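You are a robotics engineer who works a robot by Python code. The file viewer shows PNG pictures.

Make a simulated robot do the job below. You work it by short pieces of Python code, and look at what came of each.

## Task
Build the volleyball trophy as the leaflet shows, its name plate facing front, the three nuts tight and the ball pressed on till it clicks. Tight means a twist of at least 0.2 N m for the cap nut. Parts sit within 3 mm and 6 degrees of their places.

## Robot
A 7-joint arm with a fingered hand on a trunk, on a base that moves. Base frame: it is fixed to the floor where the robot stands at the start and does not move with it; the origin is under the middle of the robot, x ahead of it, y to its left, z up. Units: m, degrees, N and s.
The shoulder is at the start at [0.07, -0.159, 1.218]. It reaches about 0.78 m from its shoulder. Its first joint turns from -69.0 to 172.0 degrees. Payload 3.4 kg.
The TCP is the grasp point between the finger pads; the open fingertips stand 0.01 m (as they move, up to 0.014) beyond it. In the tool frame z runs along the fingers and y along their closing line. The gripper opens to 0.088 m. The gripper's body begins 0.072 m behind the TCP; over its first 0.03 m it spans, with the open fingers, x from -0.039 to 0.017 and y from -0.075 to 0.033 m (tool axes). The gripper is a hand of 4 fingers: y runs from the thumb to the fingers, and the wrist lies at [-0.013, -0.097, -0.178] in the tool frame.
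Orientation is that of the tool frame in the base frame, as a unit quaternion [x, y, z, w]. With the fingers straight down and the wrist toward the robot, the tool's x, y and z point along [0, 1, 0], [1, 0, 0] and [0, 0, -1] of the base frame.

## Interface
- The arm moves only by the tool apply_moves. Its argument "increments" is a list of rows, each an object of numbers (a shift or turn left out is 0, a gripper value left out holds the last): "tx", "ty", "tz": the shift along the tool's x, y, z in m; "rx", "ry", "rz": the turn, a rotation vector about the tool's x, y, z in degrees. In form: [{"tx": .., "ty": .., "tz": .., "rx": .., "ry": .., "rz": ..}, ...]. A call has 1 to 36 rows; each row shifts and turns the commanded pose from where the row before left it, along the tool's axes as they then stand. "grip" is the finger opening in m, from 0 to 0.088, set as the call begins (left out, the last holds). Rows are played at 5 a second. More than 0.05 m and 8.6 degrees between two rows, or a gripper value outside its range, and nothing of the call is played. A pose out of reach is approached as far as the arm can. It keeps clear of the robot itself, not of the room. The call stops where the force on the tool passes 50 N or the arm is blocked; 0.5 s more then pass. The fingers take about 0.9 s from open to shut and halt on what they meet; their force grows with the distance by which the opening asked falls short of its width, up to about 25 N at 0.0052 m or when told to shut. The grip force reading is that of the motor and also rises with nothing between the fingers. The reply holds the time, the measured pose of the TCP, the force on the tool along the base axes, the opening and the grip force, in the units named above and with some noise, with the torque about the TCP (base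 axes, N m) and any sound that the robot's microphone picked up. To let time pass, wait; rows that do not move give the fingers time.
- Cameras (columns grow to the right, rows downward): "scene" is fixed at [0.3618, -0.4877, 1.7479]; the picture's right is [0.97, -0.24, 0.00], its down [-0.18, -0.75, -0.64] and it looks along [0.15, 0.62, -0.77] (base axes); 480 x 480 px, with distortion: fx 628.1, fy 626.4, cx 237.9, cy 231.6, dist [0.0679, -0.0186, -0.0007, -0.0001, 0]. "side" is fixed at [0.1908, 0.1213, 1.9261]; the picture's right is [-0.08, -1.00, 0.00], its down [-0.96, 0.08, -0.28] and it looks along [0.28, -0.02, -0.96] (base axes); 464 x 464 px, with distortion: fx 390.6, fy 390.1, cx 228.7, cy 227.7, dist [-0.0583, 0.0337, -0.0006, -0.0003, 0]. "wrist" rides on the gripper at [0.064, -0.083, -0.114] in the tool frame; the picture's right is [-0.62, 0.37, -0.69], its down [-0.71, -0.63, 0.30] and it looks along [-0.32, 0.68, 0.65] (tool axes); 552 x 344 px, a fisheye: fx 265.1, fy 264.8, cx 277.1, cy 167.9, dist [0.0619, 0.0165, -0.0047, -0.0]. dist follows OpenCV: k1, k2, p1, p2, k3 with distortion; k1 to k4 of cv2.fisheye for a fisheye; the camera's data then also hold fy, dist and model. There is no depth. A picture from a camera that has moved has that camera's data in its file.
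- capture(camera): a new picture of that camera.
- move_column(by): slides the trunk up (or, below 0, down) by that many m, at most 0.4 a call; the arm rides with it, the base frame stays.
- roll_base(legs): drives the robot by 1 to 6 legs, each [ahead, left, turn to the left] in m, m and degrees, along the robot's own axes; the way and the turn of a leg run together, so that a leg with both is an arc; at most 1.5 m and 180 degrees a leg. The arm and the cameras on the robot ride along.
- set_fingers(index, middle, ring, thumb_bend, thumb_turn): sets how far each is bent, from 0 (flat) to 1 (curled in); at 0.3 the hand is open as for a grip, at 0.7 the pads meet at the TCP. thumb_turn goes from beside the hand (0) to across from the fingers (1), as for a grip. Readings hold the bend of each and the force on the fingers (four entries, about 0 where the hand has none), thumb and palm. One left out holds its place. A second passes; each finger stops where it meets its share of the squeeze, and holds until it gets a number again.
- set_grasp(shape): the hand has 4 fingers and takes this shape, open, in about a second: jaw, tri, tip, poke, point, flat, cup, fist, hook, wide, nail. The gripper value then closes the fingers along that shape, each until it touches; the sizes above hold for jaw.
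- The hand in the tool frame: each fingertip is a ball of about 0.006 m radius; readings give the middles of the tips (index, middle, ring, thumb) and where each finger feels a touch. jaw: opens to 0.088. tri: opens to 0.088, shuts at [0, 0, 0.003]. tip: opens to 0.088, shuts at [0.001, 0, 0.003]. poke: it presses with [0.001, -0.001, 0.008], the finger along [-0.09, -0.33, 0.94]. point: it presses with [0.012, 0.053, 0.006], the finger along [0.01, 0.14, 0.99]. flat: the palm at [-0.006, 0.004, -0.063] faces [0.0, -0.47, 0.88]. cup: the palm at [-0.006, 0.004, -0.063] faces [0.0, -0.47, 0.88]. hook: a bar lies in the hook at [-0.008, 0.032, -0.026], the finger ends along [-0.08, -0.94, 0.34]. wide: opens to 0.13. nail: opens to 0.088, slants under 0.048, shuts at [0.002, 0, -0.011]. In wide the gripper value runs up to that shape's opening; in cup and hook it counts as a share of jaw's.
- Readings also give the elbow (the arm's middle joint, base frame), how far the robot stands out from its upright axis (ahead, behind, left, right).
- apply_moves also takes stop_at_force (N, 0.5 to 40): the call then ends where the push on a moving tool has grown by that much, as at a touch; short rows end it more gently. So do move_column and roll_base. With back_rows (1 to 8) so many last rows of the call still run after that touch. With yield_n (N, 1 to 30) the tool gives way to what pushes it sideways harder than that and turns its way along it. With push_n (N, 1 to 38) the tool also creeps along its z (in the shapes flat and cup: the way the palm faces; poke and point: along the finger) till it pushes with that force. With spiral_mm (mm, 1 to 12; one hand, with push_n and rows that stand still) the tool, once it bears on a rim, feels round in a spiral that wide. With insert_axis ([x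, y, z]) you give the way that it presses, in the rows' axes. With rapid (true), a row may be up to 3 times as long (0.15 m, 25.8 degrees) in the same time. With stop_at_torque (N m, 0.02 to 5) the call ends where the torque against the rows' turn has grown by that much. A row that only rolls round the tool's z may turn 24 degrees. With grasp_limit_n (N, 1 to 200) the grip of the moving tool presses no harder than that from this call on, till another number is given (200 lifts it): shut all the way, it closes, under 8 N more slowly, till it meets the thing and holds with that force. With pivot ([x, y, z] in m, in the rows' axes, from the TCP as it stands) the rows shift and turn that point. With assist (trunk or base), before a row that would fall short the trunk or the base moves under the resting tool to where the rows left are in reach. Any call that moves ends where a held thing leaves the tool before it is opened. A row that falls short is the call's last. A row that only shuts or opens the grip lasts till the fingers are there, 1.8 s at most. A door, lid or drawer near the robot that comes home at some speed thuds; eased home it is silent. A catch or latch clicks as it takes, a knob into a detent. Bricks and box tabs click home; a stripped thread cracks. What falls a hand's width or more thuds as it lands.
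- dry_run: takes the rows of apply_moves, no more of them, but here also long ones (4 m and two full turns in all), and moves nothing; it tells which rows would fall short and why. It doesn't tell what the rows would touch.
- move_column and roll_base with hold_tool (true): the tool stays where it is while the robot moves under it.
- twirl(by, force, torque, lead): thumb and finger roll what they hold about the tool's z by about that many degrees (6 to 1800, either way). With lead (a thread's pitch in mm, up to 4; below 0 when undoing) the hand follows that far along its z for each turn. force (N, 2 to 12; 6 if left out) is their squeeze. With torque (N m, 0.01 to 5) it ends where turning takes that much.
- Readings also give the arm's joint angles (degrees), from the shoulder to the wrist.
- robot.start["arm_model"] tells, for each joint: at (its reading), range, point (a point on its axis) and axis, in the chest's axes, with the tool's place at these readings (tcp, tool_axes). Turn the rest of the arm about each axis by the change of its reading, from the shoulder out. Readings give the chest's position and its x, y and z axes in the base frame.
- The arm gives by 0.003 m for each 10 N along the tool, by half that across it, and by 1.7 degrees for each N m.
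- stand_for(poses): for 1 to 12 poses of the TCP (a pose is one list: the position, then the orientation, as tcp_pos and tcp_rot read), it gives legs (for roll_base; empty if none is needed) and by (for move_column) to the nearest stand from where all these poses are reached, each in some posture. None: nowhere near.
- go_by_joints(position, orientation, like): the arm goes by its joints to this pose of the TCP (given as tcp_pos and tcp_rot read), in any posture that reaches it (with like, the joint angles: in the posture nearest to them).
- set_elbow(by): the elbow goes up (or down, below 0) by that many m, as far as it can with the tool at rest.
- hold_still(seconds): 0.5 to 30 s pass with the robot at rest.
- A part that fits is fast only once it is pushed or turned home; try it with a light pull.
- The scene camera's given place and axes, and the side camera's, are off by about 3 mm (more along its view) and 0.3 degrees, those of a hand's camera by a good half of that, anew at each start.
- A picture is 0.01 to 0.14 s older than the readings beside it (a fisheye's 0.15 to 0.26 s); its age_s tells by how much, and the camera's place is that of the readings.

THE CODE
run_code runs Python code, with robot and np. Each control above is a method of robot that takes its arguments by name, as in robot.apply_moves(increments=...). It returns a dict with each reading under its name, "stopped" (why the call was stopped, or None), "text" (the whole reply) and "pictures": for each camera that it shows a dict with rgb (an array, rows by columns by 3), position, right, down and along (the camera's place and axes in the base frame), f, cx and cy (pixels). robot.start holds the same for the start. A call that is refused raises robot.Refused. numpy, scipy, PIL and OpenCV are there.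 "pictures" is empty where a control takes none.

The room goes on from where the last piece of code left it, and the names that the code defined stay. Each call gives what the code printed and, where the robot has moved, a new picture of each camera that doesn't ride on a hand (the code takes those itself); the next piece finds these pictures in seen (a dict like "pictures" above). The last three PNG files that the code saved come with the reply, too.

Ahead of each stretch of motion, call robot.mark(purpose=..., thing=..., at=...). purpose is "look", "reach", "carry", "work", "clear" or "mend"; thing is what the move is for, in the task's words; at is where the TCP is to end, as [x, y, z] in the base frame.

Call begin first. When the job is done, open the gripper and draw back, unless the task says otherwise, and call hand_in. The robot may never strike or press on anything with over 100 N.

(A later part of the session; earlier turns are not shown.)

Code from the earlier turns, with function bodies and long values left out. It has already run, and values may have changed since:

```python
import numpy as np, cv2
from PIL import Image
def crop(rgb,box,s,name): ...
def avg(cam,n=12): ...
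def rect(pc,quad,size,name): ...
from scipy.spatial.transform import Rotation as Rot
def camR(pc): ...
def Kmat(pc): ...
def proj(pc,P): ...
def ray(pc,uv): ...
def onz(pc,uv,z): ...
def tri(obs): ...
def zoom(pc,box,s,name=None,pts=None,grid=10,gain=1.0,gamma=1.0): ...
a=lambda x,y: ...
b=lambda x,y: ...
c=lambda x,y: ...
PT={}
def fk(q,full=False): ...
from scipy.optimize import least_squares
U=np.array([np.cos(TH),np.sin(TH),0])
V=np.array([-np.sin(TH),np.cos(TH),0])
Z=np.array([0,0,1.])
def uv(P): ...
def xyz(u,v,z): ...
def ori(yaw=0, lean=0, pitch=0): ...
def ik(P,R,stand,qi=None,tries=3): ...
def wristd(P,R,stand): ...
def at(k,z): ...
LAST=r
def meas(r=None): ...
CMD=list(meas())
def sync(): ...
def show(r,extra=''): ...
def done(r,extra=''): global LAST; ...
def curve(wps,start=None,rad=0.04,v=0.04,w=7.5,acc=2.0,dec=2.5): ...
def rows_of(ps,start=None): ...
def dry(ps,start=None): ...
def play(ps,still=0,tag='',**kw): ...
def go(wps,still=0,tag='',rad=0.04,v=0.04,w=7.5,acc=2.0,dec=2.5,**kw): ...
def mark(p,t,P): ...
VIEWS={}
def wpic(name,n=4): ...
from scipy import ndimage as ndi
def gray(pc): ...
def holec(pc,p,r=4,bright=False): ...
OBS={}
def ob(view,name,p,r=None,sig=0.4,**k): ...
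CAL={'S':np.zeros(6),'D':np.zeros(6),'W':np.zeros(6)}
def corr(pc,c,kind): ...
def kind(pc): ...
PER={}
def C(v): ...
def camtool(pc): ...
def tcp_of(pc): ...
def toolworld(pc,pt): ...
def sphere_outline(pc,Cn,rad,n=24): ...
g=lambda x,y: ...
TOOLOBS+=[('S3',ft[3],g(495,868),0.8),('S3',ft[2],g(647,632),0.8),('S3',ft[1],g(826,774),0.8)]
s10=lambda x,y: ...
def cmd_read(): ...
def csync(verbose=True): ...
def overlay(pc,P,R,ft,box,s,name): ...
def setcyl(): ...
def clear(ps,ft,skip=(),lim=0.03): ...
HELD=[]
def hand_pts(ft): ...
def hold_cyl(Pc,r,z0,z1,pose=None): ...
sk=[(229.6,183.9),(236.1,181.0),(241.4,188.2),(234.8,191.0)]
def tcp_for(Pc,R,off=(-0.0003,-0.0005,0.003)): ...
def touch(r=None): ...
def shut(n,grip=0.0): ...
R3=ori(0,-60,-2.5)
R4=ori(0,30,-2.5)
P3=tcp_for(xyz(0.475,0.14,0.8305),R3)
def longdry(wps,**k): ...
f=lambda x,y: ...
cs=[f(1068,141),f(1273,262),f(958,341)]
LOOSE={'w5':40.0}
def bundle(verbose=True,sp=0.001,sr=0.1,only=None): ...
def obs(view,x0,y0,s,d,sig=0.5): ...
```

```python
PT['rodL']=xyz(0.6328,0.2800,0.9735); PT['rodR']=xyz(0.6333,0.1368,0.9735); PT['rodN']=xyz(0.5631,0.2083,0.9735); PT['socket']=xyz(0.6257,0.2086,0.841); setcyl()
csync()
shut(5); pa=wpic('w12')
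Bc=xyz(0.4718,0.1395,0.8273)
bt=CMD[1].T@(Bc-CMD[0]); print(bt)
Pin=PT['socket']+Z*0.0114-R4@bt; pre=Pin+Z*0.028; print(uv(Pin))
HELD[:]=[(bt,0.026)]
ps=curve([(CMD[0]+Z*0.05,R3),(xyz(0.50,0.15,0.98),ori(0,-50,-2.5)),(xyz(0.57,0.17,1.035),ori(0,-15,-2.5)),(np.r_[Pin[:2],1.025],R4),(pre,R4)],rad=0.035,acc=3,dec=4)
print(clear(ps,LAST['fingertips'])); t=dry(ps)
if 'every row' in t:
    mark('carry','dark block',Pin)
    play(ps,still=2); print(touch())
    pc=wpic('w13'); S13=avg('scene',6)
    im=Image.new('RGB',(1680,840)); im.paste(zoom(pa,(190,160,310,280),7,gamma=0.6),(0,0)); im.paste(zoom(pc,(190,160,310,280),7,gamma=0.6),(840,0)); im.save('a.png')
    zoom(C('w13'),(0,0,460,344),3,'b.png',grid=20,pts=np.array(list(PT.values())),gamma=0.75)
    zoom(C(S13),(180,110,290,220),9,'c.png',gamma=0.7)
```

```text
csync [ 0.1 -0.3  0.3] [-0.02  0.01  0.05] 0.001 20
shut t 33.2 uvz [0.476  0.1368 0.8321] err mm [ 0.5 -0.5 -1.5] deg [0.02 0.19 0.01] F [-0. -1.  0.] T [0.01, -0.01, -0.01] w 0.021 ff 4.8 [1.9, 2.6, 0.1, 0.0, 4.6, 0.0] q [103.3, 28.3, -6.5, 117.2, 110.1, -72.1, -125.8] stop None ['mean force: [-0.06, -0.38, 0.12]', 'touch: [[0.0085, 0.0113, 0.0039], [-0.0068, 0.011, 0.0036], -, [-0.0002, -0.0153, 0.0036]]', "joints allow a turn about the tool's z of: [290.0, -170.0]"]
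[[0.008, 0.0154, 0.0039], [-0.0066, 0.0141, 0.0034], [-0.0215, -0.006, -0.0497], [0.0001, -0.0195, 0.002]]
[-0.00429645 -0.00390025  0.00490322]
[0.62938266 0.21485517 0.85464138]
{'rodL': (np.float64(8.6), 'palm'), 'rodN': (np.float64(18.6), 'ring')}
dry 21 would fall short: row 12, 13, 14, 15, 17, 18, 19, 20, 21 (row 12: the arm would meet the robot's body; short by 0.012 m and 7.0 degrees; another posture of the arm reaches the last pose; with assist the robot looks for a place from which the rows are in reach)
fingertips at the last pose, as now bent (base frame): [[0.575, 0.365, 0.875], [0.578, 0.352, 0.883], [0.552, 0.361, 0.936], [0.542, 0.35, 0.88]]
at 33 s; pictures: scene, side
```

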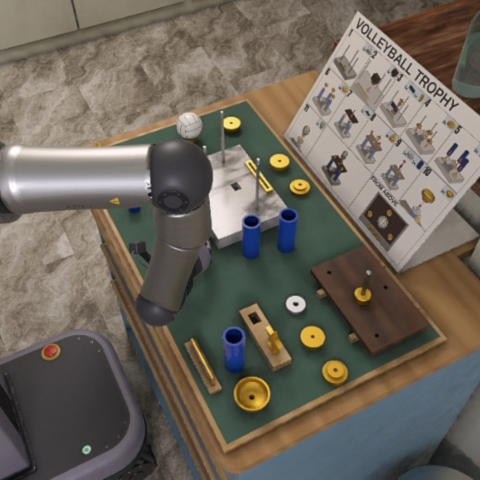

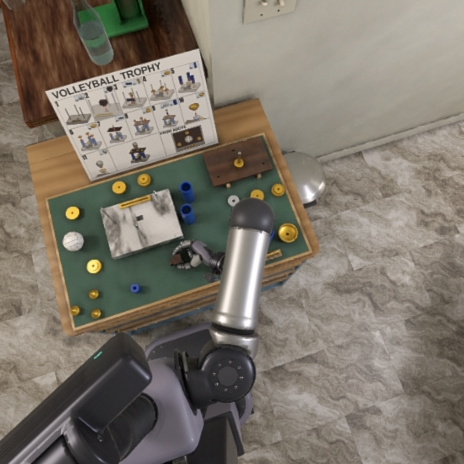

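```python
def ok(ps):
    rows=rows_of(ps)
    if len(rows)>36: return False,'too long'
    t=robot.dry_run(increments=rows)['text']; return t.startswith('every row'),t.split('\n')[0][:150]
cands=[]
for um in (0.60,0.64):
  for yw in (0,-20,20):
    for pt in (-2.5,10):
        ps=curve([(CMD[0]+Z*0.05,R3),(xyz(0.51,0.15,0.99),ori(0,-55,-2.5)),(xyz(um,0.18,1.035),ori(yw,-20,pt)),(np.r_[Pin[:2],1.025],R4),(pre,R4)],rad=0.035,acc=3,dec=4)
        print(um,yw,pt,len(ps),ok(ps),clear(ps,LAST['fingertips']))
```

```text
0.6 0 -2.5 22 (False, "would fall short: row 17 (row 17: the arm would meet the robot's body; short by 0.007 m and 2.0 degrees; another posture of the arm reaches the last p") {'rodN': (np.float64(18.6), 'ring'), 'rodL': (np.float64(8.6), 'palm')}
0.6 0 10 22 (True, 'every row is in reach') {'rodN': (np.float64(18.6), 'ring'), 'rodL': (np.float64(8.6), 'palm')}
0.6 -20 -2.5 23 (False, "would fall short: row 13, 14, 15, 16, 17, 18, 19, 20, 21, 22, 23 (row 13: the arm would meet the robot's body; short by 0.008 m and 7.0 degrees; anoth") {'rodN': (np.float64(18.6), 'ring'), 'rodL': (np.float64(8.6), 'palm')}
0.6 -20 10 23 (True, 'every row is in reach') {'rodN': (np.float64(18.6), 'ring'), 'rodL': (np.float64(8.6), 'palm')}
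0.6 20 -2.5 23 (True, 'every row is in reach') {'rodN': (np.float64(18.6), 'ring'), 'rodL': (np.float64(8.6), 'palm')}
0.6 20 10 23 (False, "would fall short: row 18 (row 18: the arm would meet the robot's body; short by 0.005 m and 2.0 degrees; another posture of the arm reaches the last p") {'rodN': (np.float64(18.6), 'ring'), 'rodL': (np.float64(8.6), 'palm')}
0.64 0 -2.5 22 (True, 'every row is in reach') {'rodN': (np.float64(18.6), 'ring'), 'rodL': (np.float64(8.6), 'palm')}
0.64 0 10 22 (True, 'every row is in reach') {'rodN': (np.float64(18.6), 'ring'), 'rodL': (np.float64(8.6), 'palm')}
0.64 -20 -2.5 23 (False, "would fall short: row 13, 14, 15, 16, 17, 18, 19, 20, 21, 22, 23 (row 13: the arm would meet the robot's body; short by 0.004 m and 6.0 degrees; anoth") {'rodN': (np.float64(18.6), 'ring'), 'rodL': (np.float64(8.6), 'palm')}
0.64 -20 10 23 (True, 'every row is in reach') {'rodN': (np.float64(18.6), 'ring'), 'rodL': (np.float64(8.6), 'palm')}
0.64 20 -2.5 23 (True, 'every row is in reach') {'rodN': (np.float64(18.6), 'ring'), 'rodL': (np.float64(8.6), 'palm')}
0.64 20 10 23 (True, 'every row is in reach') {'rodN': (np.float64(18.6), 'ring'), 'rodL': (np.float64(8.6), 'palm')}
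at 33 s; pictures: scene, side
```

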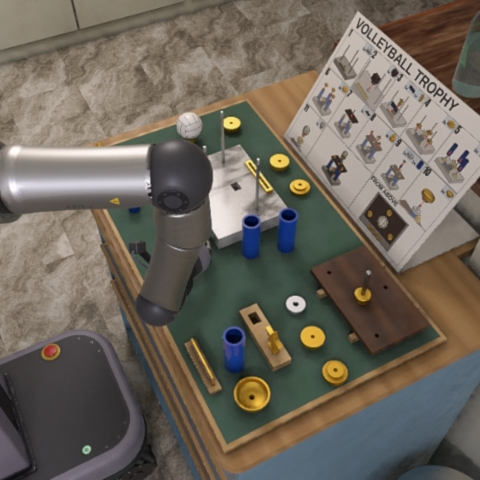

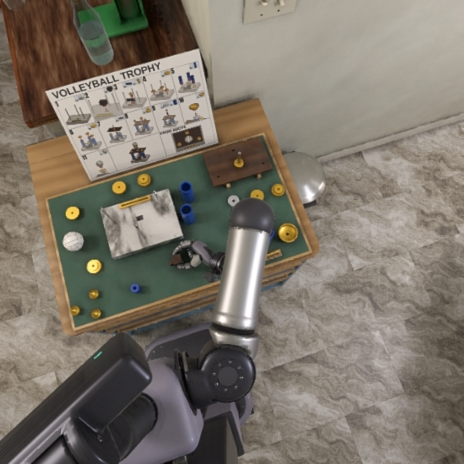

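```python
top=np.r_[Pin[:2],1.015]
ps=curve([(CMD[0]+Z*0.05,R3),(xyz(0.51,0.15,0.99),ori(0,-55,-2.5)),(xyz(0.64,0.18,1.04),ori(0,-20,10)),(top,R4)],rad=0.035,acc=3,dec=2.5)
g_=ok(ps); print(g_,clear(ps,LAST['fingertips']))
if g_[0]:
    mark('carry','dark block',Pin)
    r=play(ps); print(touch())
    pt_=wpic('w13t')
    if not r['stopped'] and np.linalg.norm(meas()[0]-top)<0.005:
        csync()
        ps=curve([(pre,R4)],dec=3); g_=ok(ps); print(g_)
        if g_[0]: play(ps,still=2); print(touch())
    pc=wpic('w13'); S13=avg('scene',6)
    im=Image.new('RGB',(1680,840)); im.paste(zoom(pa,(190,160,310,280),7,gamma=0.6),(0,0)); im.paste(zoom(pc,(190,160,310,280),7,gamma=0.6),(840,0)); im.save('a.png')
    zoom(C('w13'),(0,0,460,344),3,'b.png',grid=20,pts=np.array(list(PT.values())),gamma=0.75)
    zoom(C(S13),(180,110,290,220),9,'c.png',gamma=0.7)
```

```text
(True, 'every row is in reach') {'rodN': (np.float64(27.8), 'held')}
 t 38.2 uvz [0.6289 0.2156 1.0146] err mm [-0.5  0.8 -0.4] deg [ 0.17  0.02 -0.05] F [-0.8  0.6  0. ] T [-0.01, 0.0, 0.0] w 0.021 ff 5.1 [1.9, 2.3, 0.1, 0.1, 4.4, 0.1] q [142.6, -9.5, 29.7, 101.6, 95.8, 50.0, -99.2] stop None ['touch: [[0.0075, 0.0107, 0.0031], [-0.007, 0.0114, 0.0031], -, [0.0005, -0.0162, 0.0033]]', "joints allow a turn about the tool's z of: [10.0, -50.0]"]
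['fingertips: [[0.0082, 0.0149, 0.0033], [-0.0066, 0.0141, 0.0034], [-0.0207, -0.0049, -0.053], [0.0001, -0.0195, 0.002]]', 'touch: [[0.0075, 0.0107, 0.0031], [-0.007, 0.0114, 0.0031], -, [0.0005, -0.0162, 0.0033]]']
csync [-0.  -0.1 -0.3] [-0.02 -0.05 -0.03] 0.0011 20
(True, 'every row is in reach')
 t 40.7 uvz [0.6289 0.2154 0.8842] err mm [-0.5  0.6  1.6] deg [ 0.25  0.09 -0.06] F [-0.5 -0.6 -0.9] T [0.02, 0.0, -0.02] w 0.021 ff 4.9 [1.9, 2.5, 0.0, 0.1, 4.4, 0.0] q [119.8, -10.5, 27.7, 96.4, 75.0, 54.7, -80.8] stop None ['mean force: [0.2, -0.07, -0.18]', 'touch: [[0.0069, 0.0092, 0.003], [-0.0071, 0.0105, 0.0029], -, [0.0003, -0.0159, 0.0026]]', "joints allow a turn about the tool's z of: [100.0, -60.0]"]
['fingertips: [[0.0082, 0.0149, 0.0033], [-0.0066, 0.0141, 0.0034], [-0.0207, -0.0049, -0.053], [0.0001, -0.0195, 0.002]]', 'touch: [[0.0069, 0.0092, 0.003], [-0.0071, 0.0105, 0.0029], -, [0.0003, -0.0159, 0.0026]]']
at 41 s; pictures: scene, side, a.png, b.png, c.png
```

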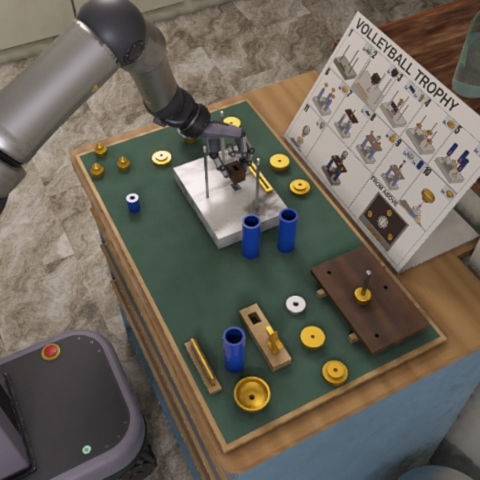

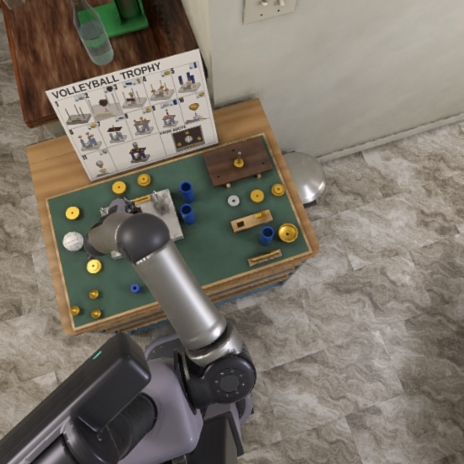

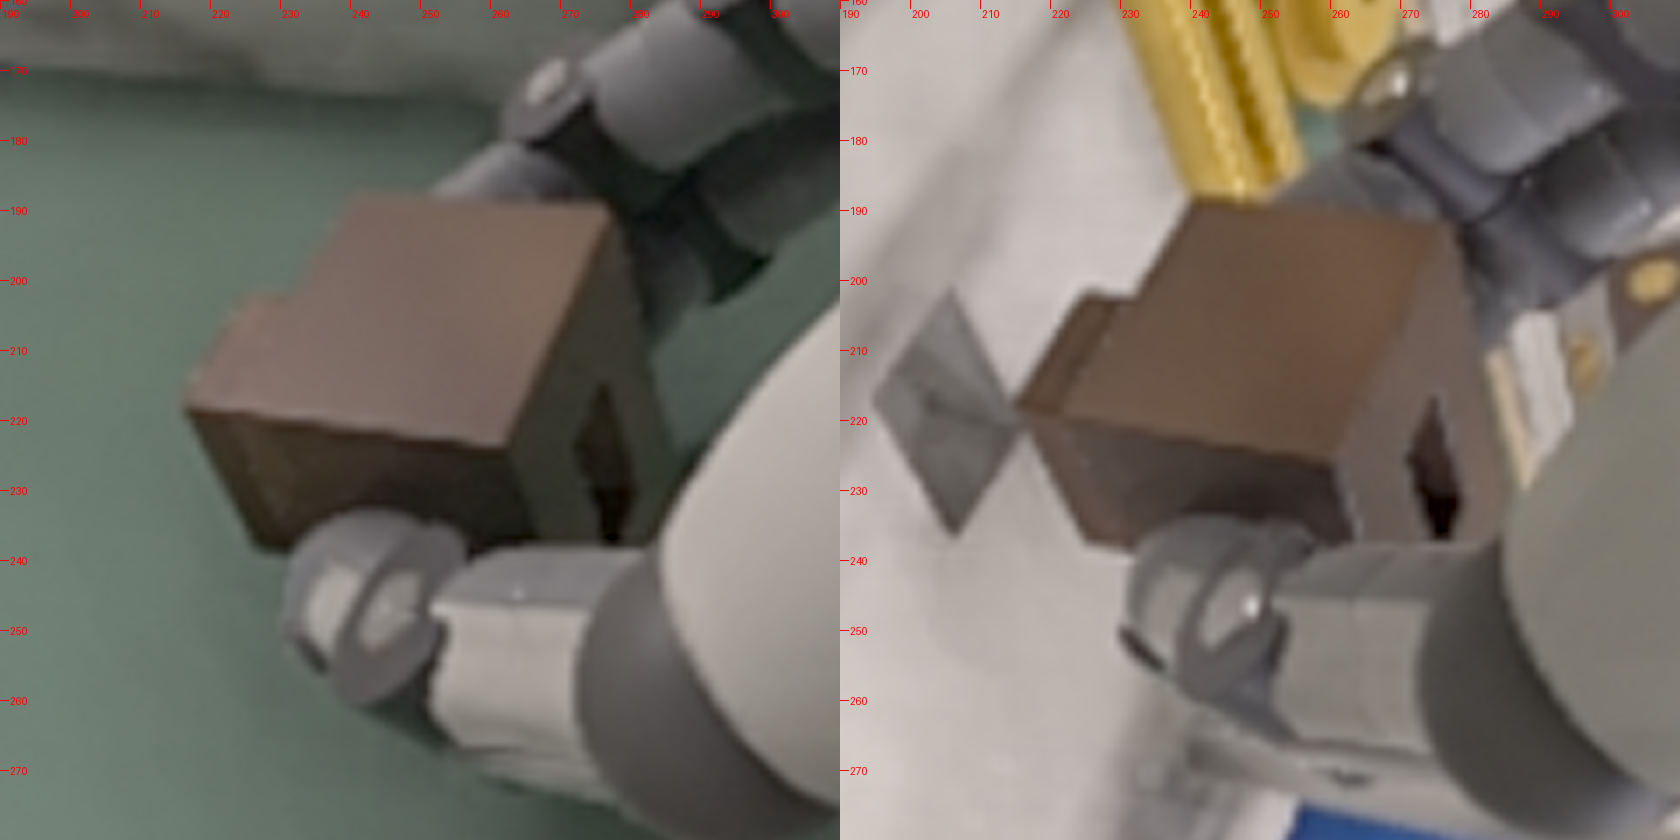

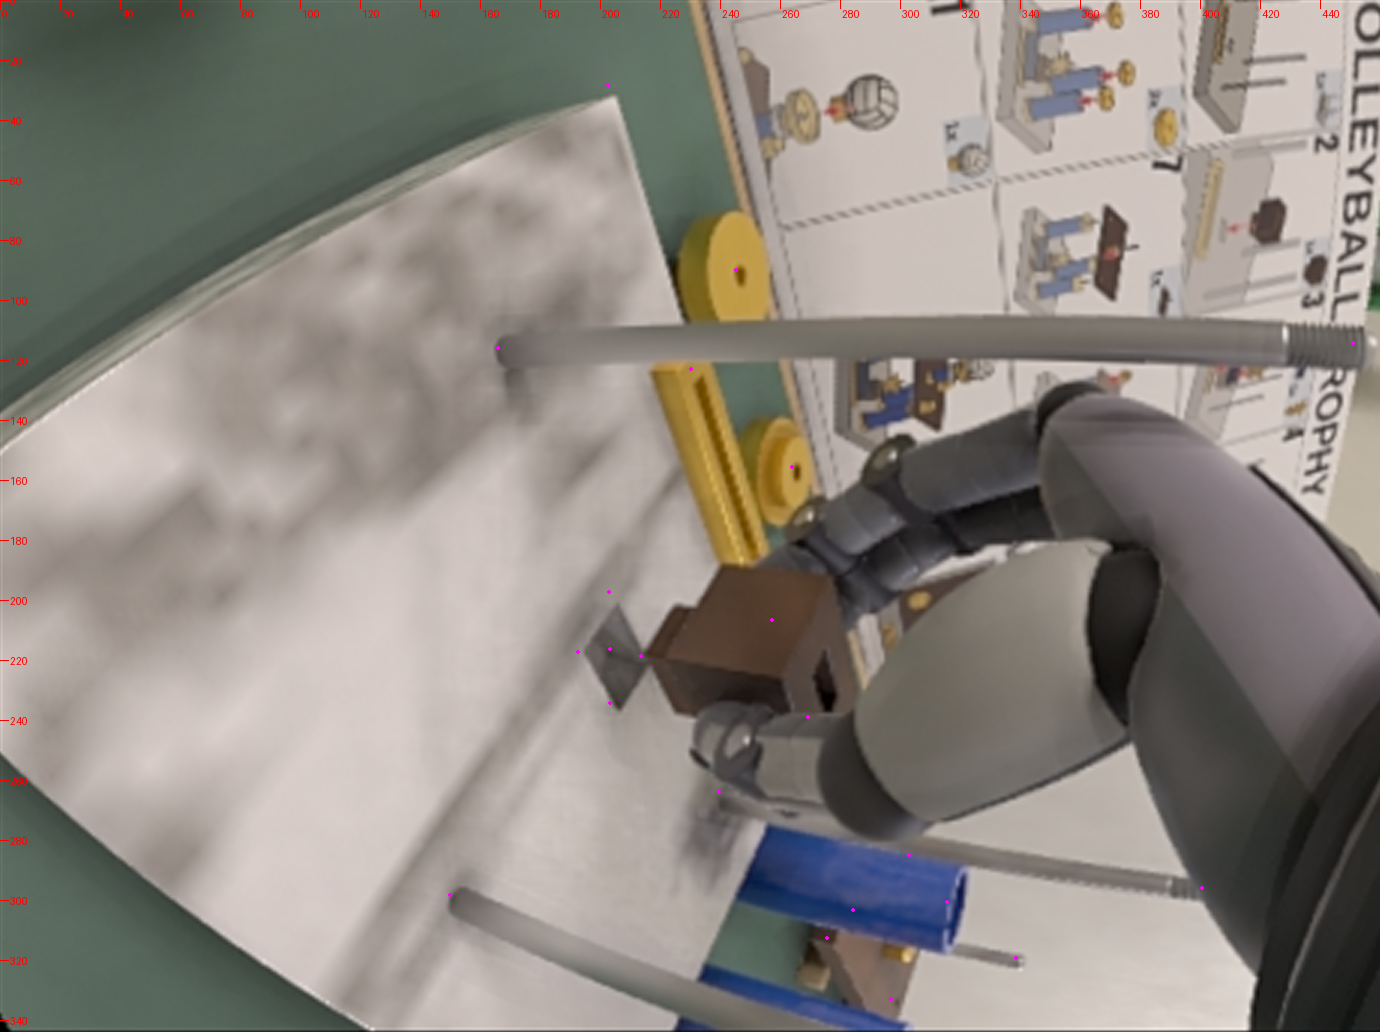

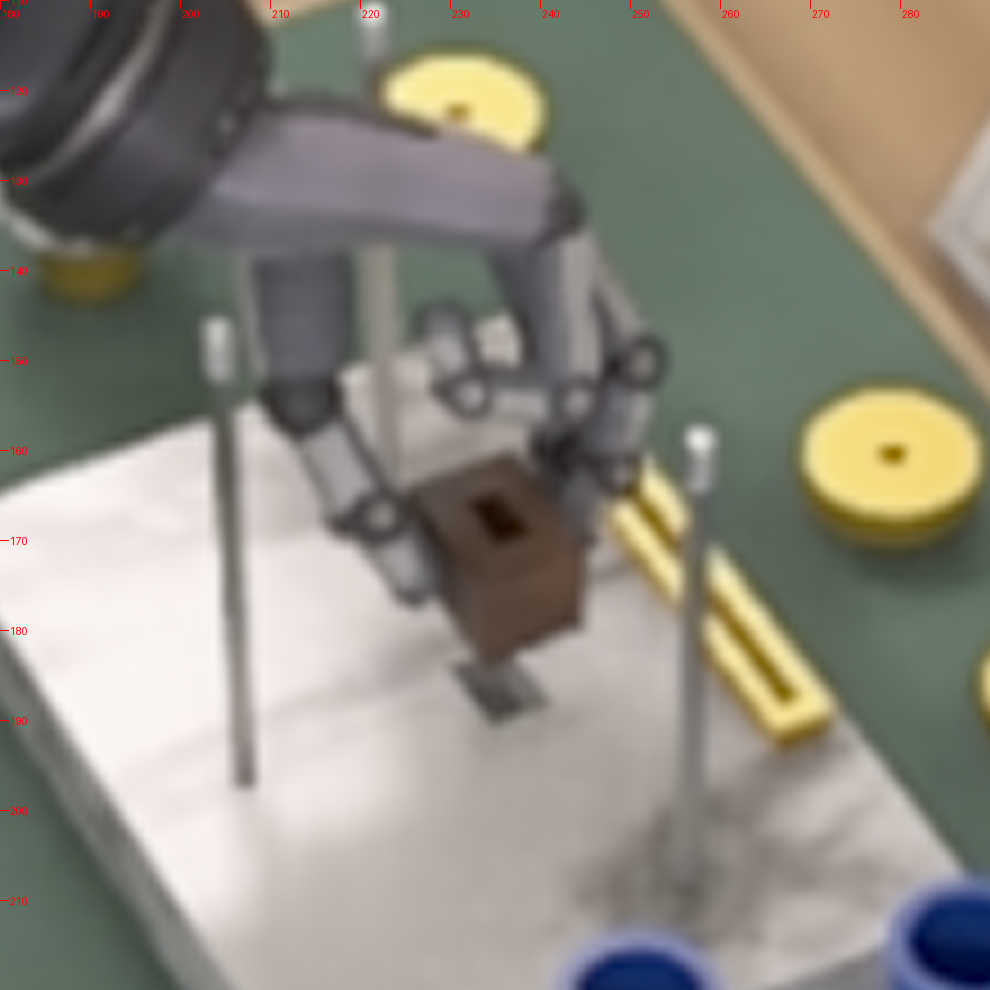

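```python
def locate(v,sp=0.001,sr=0.1):
    pc=VIEWS[v]; L=[(n,)+OBS[(vv,n)] for vv,n in OBS if vv==v and n in PT]
    P=np.array([PT[l[0]] for l in L]); p=np.array([l[1] for l in L]); s=np.array([l[2] for l in L])
    sP=np.r_[[sp]*3,[np.radians(sr)]*3]
    o=least_squares(lambda x:np.r_[((proj(corr(pc,CAL['W']+x,0),P)-p)/s[:,None]).ravel(),x/sP],np.zeros(6),x_scale=0.001,loss='soft_l1',f_scale=2)
    PER[v]=o.x; print('locate',v,np.round(o.x[:3]*1000,1),np.round(np.degrees(o.x[3:]),2),dict(zip([l[0] for l in L],np.round(proj(C(v),P)-p,1).tolist())))
RT=np.array([U,V,Z]).T
def fitpose(items,P0,R0_=None,rs=5):
    # items: (cam, model point (u,v,z), pixel, sigma)
    R0_=RT if R0_ is None else R0_
    def fun(x):
        R=Rot.from_rotvec(x[3:]).as_matrix()@R0_
        return np.concatenate([(proj(pc,x[:3]+R@np.array(m))[0]-np.array(p))/s for pc,m,p,s in items]+[x[3:]/np.radians(rs),(x[:3]-P0)/0.02])
    o=least_squares(fun,np.r_[P0,0,0,0],x_scale=0.001,loss='soft_l1',f_scale=2)
    sd=np.sqrt(np.diag(np.linalg.inv(o.jac.T@o.jac)))
    print('pose',np.round(uv(o.x[:3]),4),'rot uvz',np.round(np.degrees(uv(o.x[3:])),1),'sd',np.round(sd[:3]*1000,1),np.round(np.degrees(sd[3:]),1),'res',np.round(o.fun[:-6],1))
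    return o.x[:3],Rot.from_rotvec(o.x[3:]).as_matrix()@R0_
obs('w13',190-120,160,7,dict(kFL=(951,286),kNL=(871,398),kNR=(956,539),kFR=(1024,430)))
obs('w13',0,0,3,dict(capB=(740,276),colB=(797,471),rodLb=(508,351),rodNb=(461,900),baseFL=(616,96),slotL=(695,375),stud=(1019,961)),0.7)
bundle(only=['k','rod','slot','base'])
W=C('w13'); Sx=C(S13)
fw=lambda x,y:(190+(x-840)/7,160+y/7); fs=lambda x,y:(180+x/9,110+y/9)
a_,b_,c_=0.0125,0.0178,0.0114
it=[(W,(a_,b_,c_),fw(1449,206),.5),(W,(-a_,b_,c_),fw(1334,462),.5),(W,(a_,b_,-c_),fw(1190,198),.5),(W,(-a_,b_,-c_),fw(1063,417),.8),
(Sx,(-a_,b_,c_),fs(413,491),.4),(Sx,(a_,b_,c_),fs(509,455),.4),(Sx,(a_,-b_,c_),fs(585,555),.4),(Sx,(-a_,-b_,c_),fs(487,592),.5),(Sx,(a_,-b_,-c_),fs(581,627),.4),(Sx,(-a_,-b_,-c_),fs(484,662),.4),(Sx,(0,0,c_),fs(499,517),.3)]
Pb_,Rb_=fitpose(it,CMD[0])
print('tenon tip',uv(Pb_+Rb_@[0,0,-0.022]),'socket',np.mean([uv(PT[k]) for k in('kFL','kFR','kNL','kNR')],0))
for zt in (0.021,0.022,0.023):
    zz=(Pb_+Rb_@[0,0,-zt])[2]; print([np.round(uv(onz(W,p,zz)),4) for p in (fw(1085,290),fw(1017,408),fw(1087,543))])
```

```text
cost 48.31439056545362 225
S [-2.3  1.3  1.7] [-0.08 -0.02  0.03]
D [ 0.4 -1.   4. ] [-0.25  0.14  0.05]
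W [ 1.3 -0.6 -1.5] [0.11 0.07 0.12]
w0 [-0.   0.  -0.2] [-0.   -0.01  0.01] {}
w1 [0.4 1.8 1. ] [-0.05  0.03  0.01] {'deckNL': [0.1, -0.9]}
w11 [0.5 0.2 1. ] [-0.07  0.07 -0.02] {}
w13 [-0.8 -0.6 -0.5] [ 0.04 -0.03  0.02] {}
w2 [ 0.4 -0.6 -1.4] [ 0.07 -0.05 -0.01] {'deckNL': [1.1, -0.3]}
w3 [ 0.6 -0.3 -0.2] [0.02 0.05 0.01] {'deckNL': [-0.1, 1.0]}
w5 [ 10.2 -30.8 -21. ] [ 0.03  0.42 -0.13] {}
w6 [0.1 0.2 0.1] [-0.01  0.01  0.02] {'baseNL': [0.3, -1.3], 'rodNb': [-0.7, 0.5]}
w9 [ 0.5  0.1 -0.4] [ 0.02 -0.01 -0.02] {'kNL': [-1.5, -0.2], 'tubeB': [1.1, 0.3]}
S0 {'rodLb': [-0.2, -0.6], 'slotR': [-0.5, -0.7]}
D0 {'baseNR': [-0.5, -0.4]}
baseFL [0.6883 0.3127 0.8416] [1.3 1.  1.2]
baseFR [0.6875 0.1038 0.842 ] [1.2 0.7 1. ]
baseNL [0.5363 0.313  0.8404] [0.9 1.4 1.2]
baseNR [0.5354 0.1032 0.8421] [0.8 0.7 1.5]
kFL [0.632  0.2184 0.842 ] [0.8 0.7 0.8]
kFR [0.6323 0.1976 0.842 ] [0.8 0.7 0.8]
kNL [0.6178 0.2178 0.8418] [0.8 0.7 0.8]
kNR [0.6179 0.1975 0.8418] [0.7 0.7 0.8]
rodL [0.6324 0.279  0.9742] [1.2 2.  2.3]
rodLb [0.6328 0.2799 0.8424] [0.9 0.8 0.9]
rodN [0.5634 0.2092 0.9726] [0.9 1.9 1.3]
rodNb [0.563  0.2077 0.8423] [0.7 0.7 0.8]
rodR [0.6327 0.1364 0.9737] [1.1 0.8 1.3]
rodRb [0.6343 0.1364 0.8419] [1.  0.7 0.9]
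slotL [0.6765 0.2494 0.8492] [1.  0.8 0.9]
slotR [0.6755 0.1675 0.8497] [1.  0.7 1. ]
pose [0.6258 0.21   0.88  ] rot uvz [1.6 1.9 0.8] sd [0.3 0.3 0.3] [0.8 0.6 0.6] res [-2.5  4.8  0.2 -0.4  0.2 -0.5  0.2 -0.2 -1.2 -2.5  0.7 -2.4  1.5 -0.6
 -0.1 -0.4  1.1  0.  -0.4  0.6  0.1  0.1]
tenon tip [0.62505974 0.21060211 0.85797239] socket [0.62502633 0.20782425 0.84189624]
[array([0.6311, 0.2217, 0.859 ]), array([0.6179, 0.2206, 0.859 ]), array([0.618, 0.202, 0.859])]
[array([0.6321, 0.2205, 0.858 ]), array([0.6187, 0.2195, 0.858 ]), array([0.6188, 0.2006, 0.858 ])]
[array([0.6332, 0.2193, 0.857 ]), array([0.6196, 0.2183, 0.857 ]), array([0.6197, 0.1992, 0.857 ])]
at 41 s; pictures: none, as the robot has not moved
```

```python
def seg_pts(a,b,n=10,t0=0.1,t1=0.9):
    a=np.array(a,float);b=np.array(b,float); t=np.linspace(t0,t1,n)[:,None]
    return a+(b-a)*t,np.tile((b-a)/np.linalg.norm(b-a),(n,1))
def circ_pts(r,z,a0=0,a1=360,n=36):
    t=np.radians(np.linspace(a0,a1,n,endpoint=(a1-a0<360)))
    return np.c_[r*np.cos(t),r*np.sin(t),np.full(n,z)],np.c_[-np.sin(t),np.cos(t),np.zeros(n)]
def edge_search(pc,Pw,Tw,rng=2.5,thr=4):
    p=proj(pc,Pw); d=proj(pc,Pw+Tw*1e-4)-p; d/=np.linalg.norm(d,axis=1)[:,None]; n=np.c_[-d[:,1],d[:,0]]
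    s=np.arange(-rng-0.5,rng+0.51,0.1); G=0
    if 'spl' not in pc: pc['spl']=[ndi.spline_filter(pc['rgbf'][...,k].astype(float)) for k in range(3)]
    prof=[]
    for k in range(3):
        acc=0
        for o in (-0.7,0,0.7):
            X=p[:,None,:]+n[:,None,:]*s[None,:,None]+d[:,None,:]*o
            acc=acc+ndi.map_coordinates(pc['spl'][k],[X[...,1],X[...,0]],order=3,prefilter=False,mode='nearest')
        prof.append(acc/3)
    prof=np.array(prof); g=np.sqrt(((prof[:,:,10:]-prof[:,:,:-10])**2).sum(0)); ss=s[5:-5]
    g2=g*np.exp(-0.5*(ss/(rng*0.9))**2)
    i=g2.argmax(1); 
    for _ in range(8):
        ar=np.arange(len(i)); up=g[ar,np.minimum(i+1,len(ss)-1)]>g[ar,i]; dn=g[ar,np.maximum(i-1,0)]>g[ar,i]; i=i+up*1-(dn&~up)*1
    gm=g[np.arange(len(i)),i]; good=(gm>thr)&(i>0)&(i<len(ss)-1)&(p[:,0]>1)&(p[:,1]>1)&(p[:,0]<pc['rgb'].shape[1]-2)&(p[:,1]<pc['rgb'].shape[0]-2)
    return p+n*ss[i][:,None],n,good
def edgefit(model,x0,sig,cams,rngs=(2.5,1.5,1.2),draw=None,thr=4,quiet=False):
    # model(x,i)->(points,tangents) world for camera i
    x=np.array(x0,float); x0=x.copy(); sig=np.array(sig,float)
    for rng in rngs:
        tg=[edge_search(pc,*model(x,i),rng,thr) for i,pc in enumerate(cams)]
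        def fun(y):
            return np.concatenate([(((proj(pc,model(y,i)[0])-tg[i][0])*tg[i][1]).sum(1)[tg[i][2]])/0.3 for i,pc in enumerate(cams)]+[(y-x0)/sig])
        o=least_squares(fun,x,x_scale=np.minimum(sig,0.01),loss='cauchy',f_scale=1.0); x=o.x
    sd=np.sqrt(np.diag(np.linalg.pinv(o.jac.T@o.jac)))
    if not quiet: print('edgefit n',[int(t[2].sum()) for t in tg],'med px',round(np.median(np.abs(o.fun[:-len(x)]))*0.3,2),'sd',np.round(sd*1000,2))
    if draw:
        ims=[]
        for i,pc in enumerate(cams):
            Pw=model(x,i)[0]; p=proj(pc,Pw); c0=(p.min(0)+p.max(0))/2; h=max((p.max(0)-p.min(0)).max()*0.62,14)
            ims.append(zoom(pc,(c0[0]-h,c0[1]-h,c0[0]+h,c0[1]+h),draw[1]/(2*h),pts=Pw,gamma=0.65))
        im=Image.new('RGB',(draw[1]*len(ims),draw[1]))
        for i,m in enumerate(ims): im.paste(m,(i*draw[1],0))
        im.save(draw[0])
    return x,sd
def place(x,pt):  # x=(u,v,z,ru,rv,rz) ; pt=(points,tangents) in part frame
    R=RT@Rot.from_rotvec(x[3:6]).as_matrix(); return pt[0]@R.T+xyz(*x[:3]),pt[1]@R.T
def cat(l): return np.vstack([a[0] for a in l]),np.vstack([a[1] for a in l])
def blockm(x,i):
    a,b,c=x[6:9]; ta,tb,tz=x[9:12]
    if i==0: E=[seg_pts((a,b,c),(-a,b,c)),seg_pts((a,b,c),(a,b,-c)),seg_pts((-a,b,c),(-a,b,-c)),seg_pts((a,b,-c),(-a,b,-c),6,0.05,0.4),seg_pts((-a,b,c),(-a,-b,c),5,0.05,0.3),seg_pts((a,b,c),(a,-b,c),8,.1,.8),
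               seg_pts((ta,tb,-tz),(-ta,tb,-tz),8),seg_pts((-ta,tb,-tz),(-ta,-tb,-tz),8),seg_pts((ta,tb,-tz),(ta,tb,-c),3,0.1,0.35),seg_pts((-ta,-tb,-tz),(-ta,-tb,-c),3,0.1,0.3)]
    else: E=[seg_pts((a,b,c),(-a,b,c),6),seg_pts((a,-b,c),(-a,-b,c),6),seg_pts((a,-b,c),(a,-b,-c),5,.2,.85),seg_pts((a,-b,-c),(-a,-b,-c),5,0.15,0.6),seg_pts((-a,b,c),(-a,-b,c),8),seg_pts((-a,-b,-c),(-a,b,-c),4,.1,.4)]
    return place(x,cat(E))
x,sd=edgefit(blockm,[0.6258,0.210,0.88,0.02,0.03,0.01,0.0125,0.0178,0.0114,0.0066,0.0095,0.022],[.003]*3+[.06]*3+[.0003]*3+[.0006]*3,[W,Sx],draw=('a.png',750))
print(np.round(x,4),np.degrees(x[3:6])); tip=uv(place(x,(np.array([[0,0,-x[11]]]),np.zeros((1,3))))[0][0]); print(tip)
def sockm(x,i):
    a,b=x[6:8]; return place(x,cat([seg_pts((a,b,0),(-a,b,0)),seg_pts((a,b,0),(a,-b,0)),seg_pts((-a,b,0),(-a,-b,0)),seg_pts((a,-b,0),(-a,-b,0))]))
xs,sd=edgefit(sockm,[0.625,0.2078,0.842,0,0,0,0.0072,0.0103],[.002]*3+[1e-4,1e-4,.03,.001,.001],[W,C('S0')],draw=('b.png',600))
print(np.round(xs,4),np.degrees(xs[5]))
```

```text
edgefit n [70, 33] med px 0.15 sd [0.2  0.2  0.18 6.92 5.79 7.13 0.12 0.2  0.11 0.12 0.14 0.22]
[ 0.6261  0.2098  0.8799  0.0077  0.0059 -0.0064  0.013   0.0177  0.0118
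  0.0068  0.01    0.0227] [ 0.43924341  0.33605803 -0.36950066]
[0.62593236 0.20995322 0.85726542]
edgefit n [40, 40] med px 0.1 sd [0.11 0.13 0.12 0.1  0.1  9.73 0.06 0.07]
[ 0.625   0.2078  0.8419 -0.     -0.      0.0096  0.0075  0.0105] 0.5526835886000421
at 41 s; pictures: a.png, b.png
```

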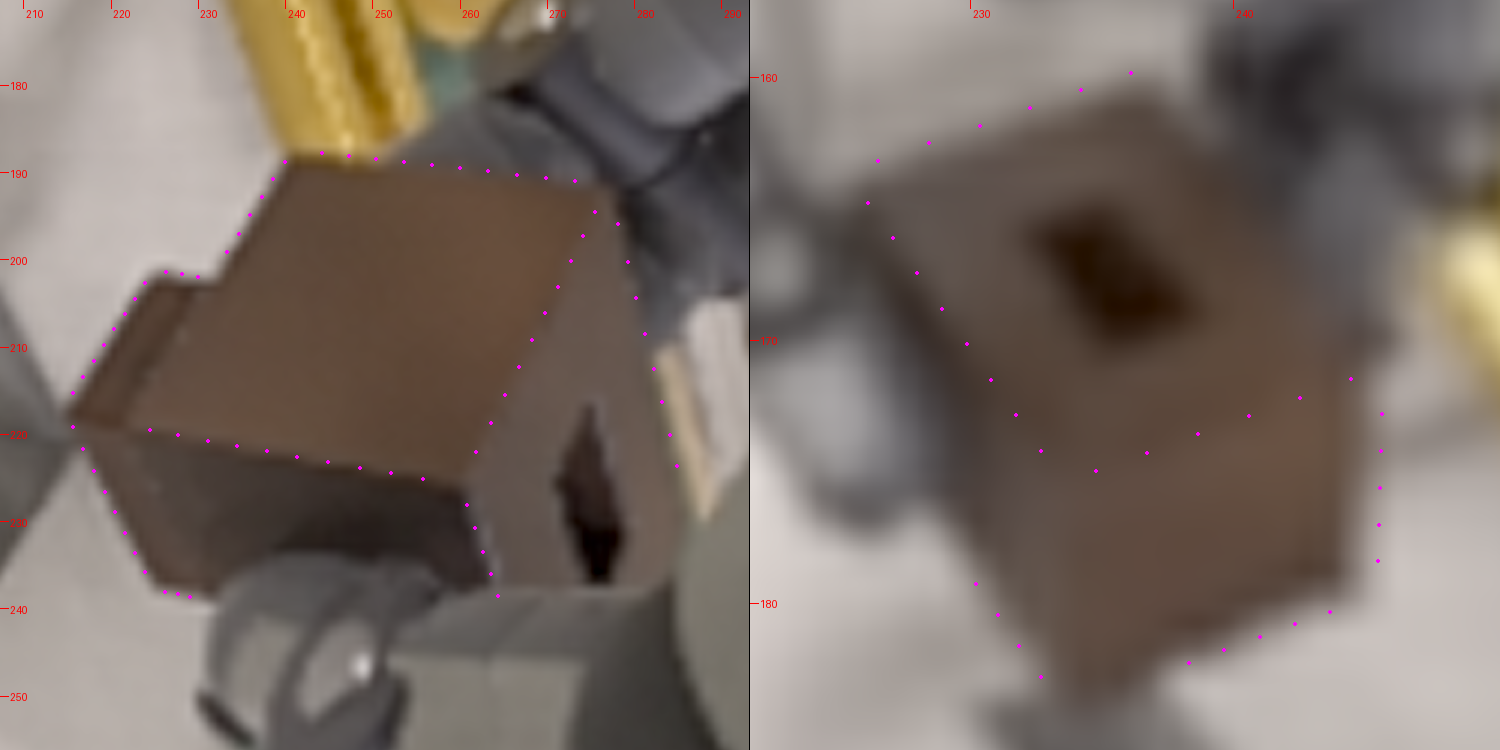

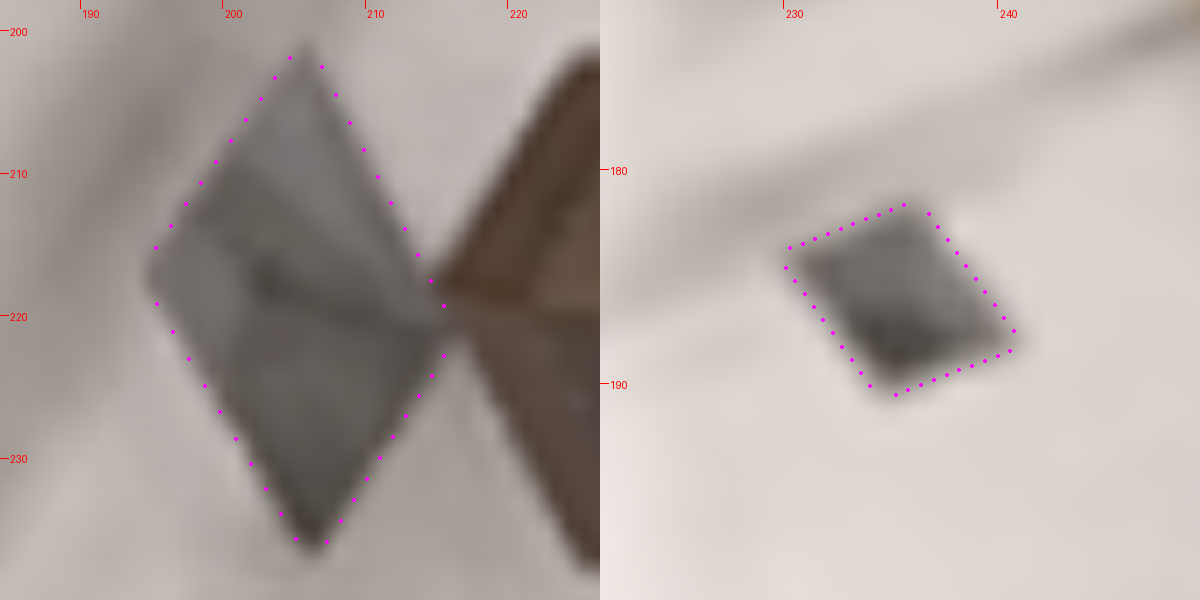

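```python
P0_=CMD[0].copy(); d=xyz(-0.0009,-0.0022,0)
ps=[(P0_+d*0.7-Z*0.004,CMD[1]),(P0_+d-Z*0.008,CMD[1])]+[(P0_+d-Z*z,CMD[1]) for z in (0.011,0.014,0.017,0.020,0.023,0.025,0.0268,0.028)]
mark('carry','dark block',ps[-1][0])
r=play(ps,still=1,stop_at_force=3.0); print(touch())
pc=wpic('w14'); S14=avg('scene',6)
zoom(pc,(180,150,320,290),6,'a.png',gamma=0.6); zoom(C(S14),(200,140,270,210),10,'b.png',gamma=0.7)
```

```text
t 43.3 uvz [0.6281 0.2144 0.855 ] err mm [-0.4  1.7  0.4] deg [ 0.17 -0.02 -0.2 ] F [0.2 0.8 2.3] T [-0.02, 0.0, -0.02] w 0.021 ff 5.1 [2.3, 2.6, 0.0, 0.0, 4.7, 0.1] q [114.6, -10.3, 27.2, 94.0, 71.3, 55.9, -78.6] stop None ['touch: [[0.0085, 0.0097, 0.0034], [-0.0066, 0.0116, 0.0039], -, [0.0003, -0.0144, 0.0028]]', "joints allow a turn about the tool's z of: [90.0, -40.0]"]
['fingertips: [[0.0082, 0.0149, 0.0033], [-0.0066, 0.0141, 0.0034], [-0.0207, -0.0049, -0.053], [0.0001, -0.0195, 0.002]]', 'touch: [[0.0085, 0.0097, 0.0034], [-0.0066, 0.0116, 0.0039], -, [0.0003, -0.0144, 0.0028]]']
at 43 s; pictures: scene, side, a.png, b.png
```

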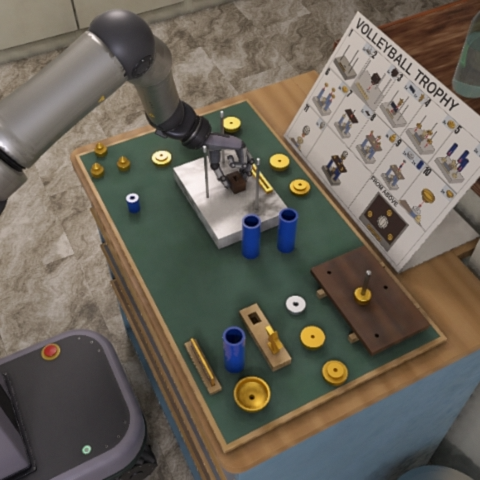

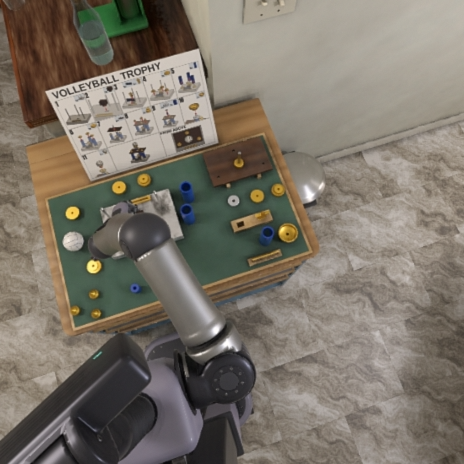

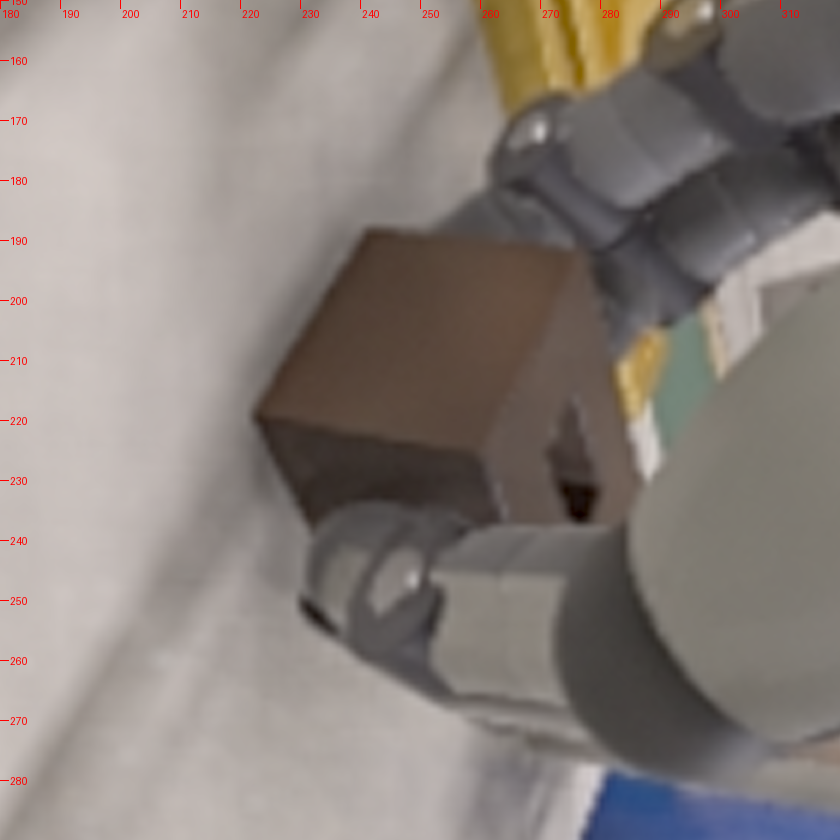

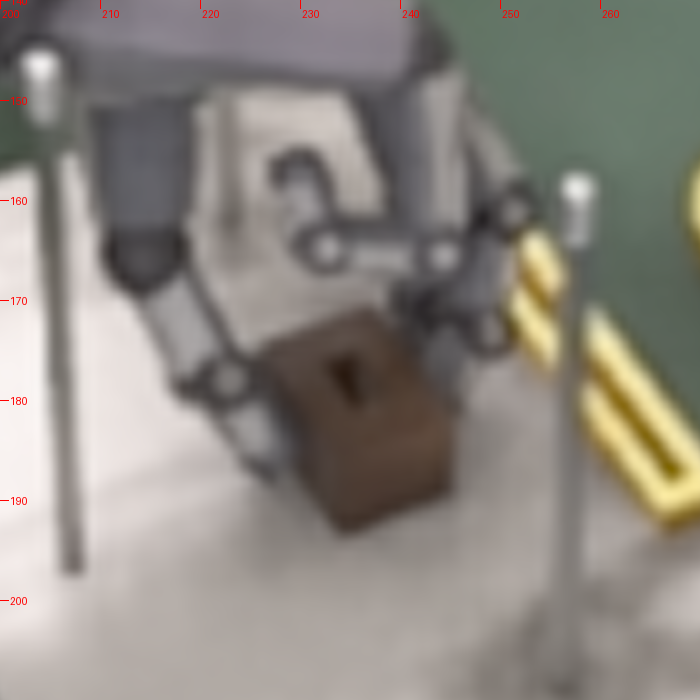

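```python
HELD.clear()
def platem(x,i):
    a,b,h=x[6:9]
    if i==0: E=[seg_pts((a,b,0),(a,-b,0),14),seg_pts((-a,b,0),(-a,-b,0),14),seg_pts((a,-b,0),(a,-b,-h),4,.15,.7),seg_pts((a,b,0),(-a,b,0),1,.5,.5),seg_pts((a,-b,0),(-a,-b,0),1,.5,.5)]
    else: E=[seg_pts((-a,b,0),(-a,-b,0),14,0.05,0.6),seg_pts((a,b,0),(a,b,-h),6,.1,.8),seg_pts((a,b,-h),(a,-b,-h),12,.05,.6)]
    return place(x,cat(E))
zoom(C('w6'),(0,120,90,200),10,'b.png',gamma=0.7)
P1=tri([(C('w6'),(155/3,398/3)),(C('S0'),s10(165,482))]); print(uv(P1[0]),P1[1])
print(uv(onz(C('S0'),s10(370,882),P1[0][2])))
xp,sd=edgefit(platem,[0.4055,-0.102,P1[0][2],0,0,0,0.002,0.04,0.021],[.003]*3+[.01,.005,.03,.0007,.003,.003],[C('S0'),C('w6')],draw=('a.png',750))
print(np.round(xp,4),np.degrees(xp[3:6]))
def slotm(x,i):
    a,b=x[6:8]; E=[seg_pts((a,b,0),(a,-b,0),20,.05,.6 if i==0 else .95),seg_pts((-a,b,0),(-a,-b,0),20,.05,.6 if i==0 else .95),seg_pts((a,b,0),(-a,b,0),2,.35,.65)]
    if i>0: E.append(seg_pts((a,-b,0),(-a,-b,0),2,.35,.65))
    return place(x,cat(E))
xl,sd=edgefit(slotm,[0.676,0.2084,0.8495,0,0,0,0.0027,0.041],[.002]*3+[1e-4,1e-4,.03,.001,.002],[C('w13'),C('S0'),C('D0')],rngs=(1.5,1.2,1.0),draw=('c.png',560))
print(np.round(xl,4),np.degrees(xl[5]))
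```

```text
[ 0.40536741 -0.06393202  0.84088591] [array([ 0.46, -0.64]), array([0.21, 0.27])]
[ 0.40424352 -0.14240944  0.84088591]
edgefit n [34, 25] med px 0.09 sd [0.09 0.32 0.2  7.72 5.14 4.27 0.1  0.33 0.35]
[ 4.047e-01 -1.027e-01  8.411e-01  4.500e-03 -7.000e-04  4.900e-03
  1.800e-03  3.980e-02  2.260e-02] [ 0.25780589 -0.04176724  0.28243272]
edgefit n [42, 40, 44] med px 0.1 sd [0.15 0.27 0.14 0.1  0.1  3.23 0.06 0.28]
[6.756e-01 2.083e-01 8.497e-01 0.000e+00 0.000e+00 8.000e-04 2.300e-03
 4.040e-02] 0.045494859403045124
at 43 s; pictures: b.png, a.png, c.png
```

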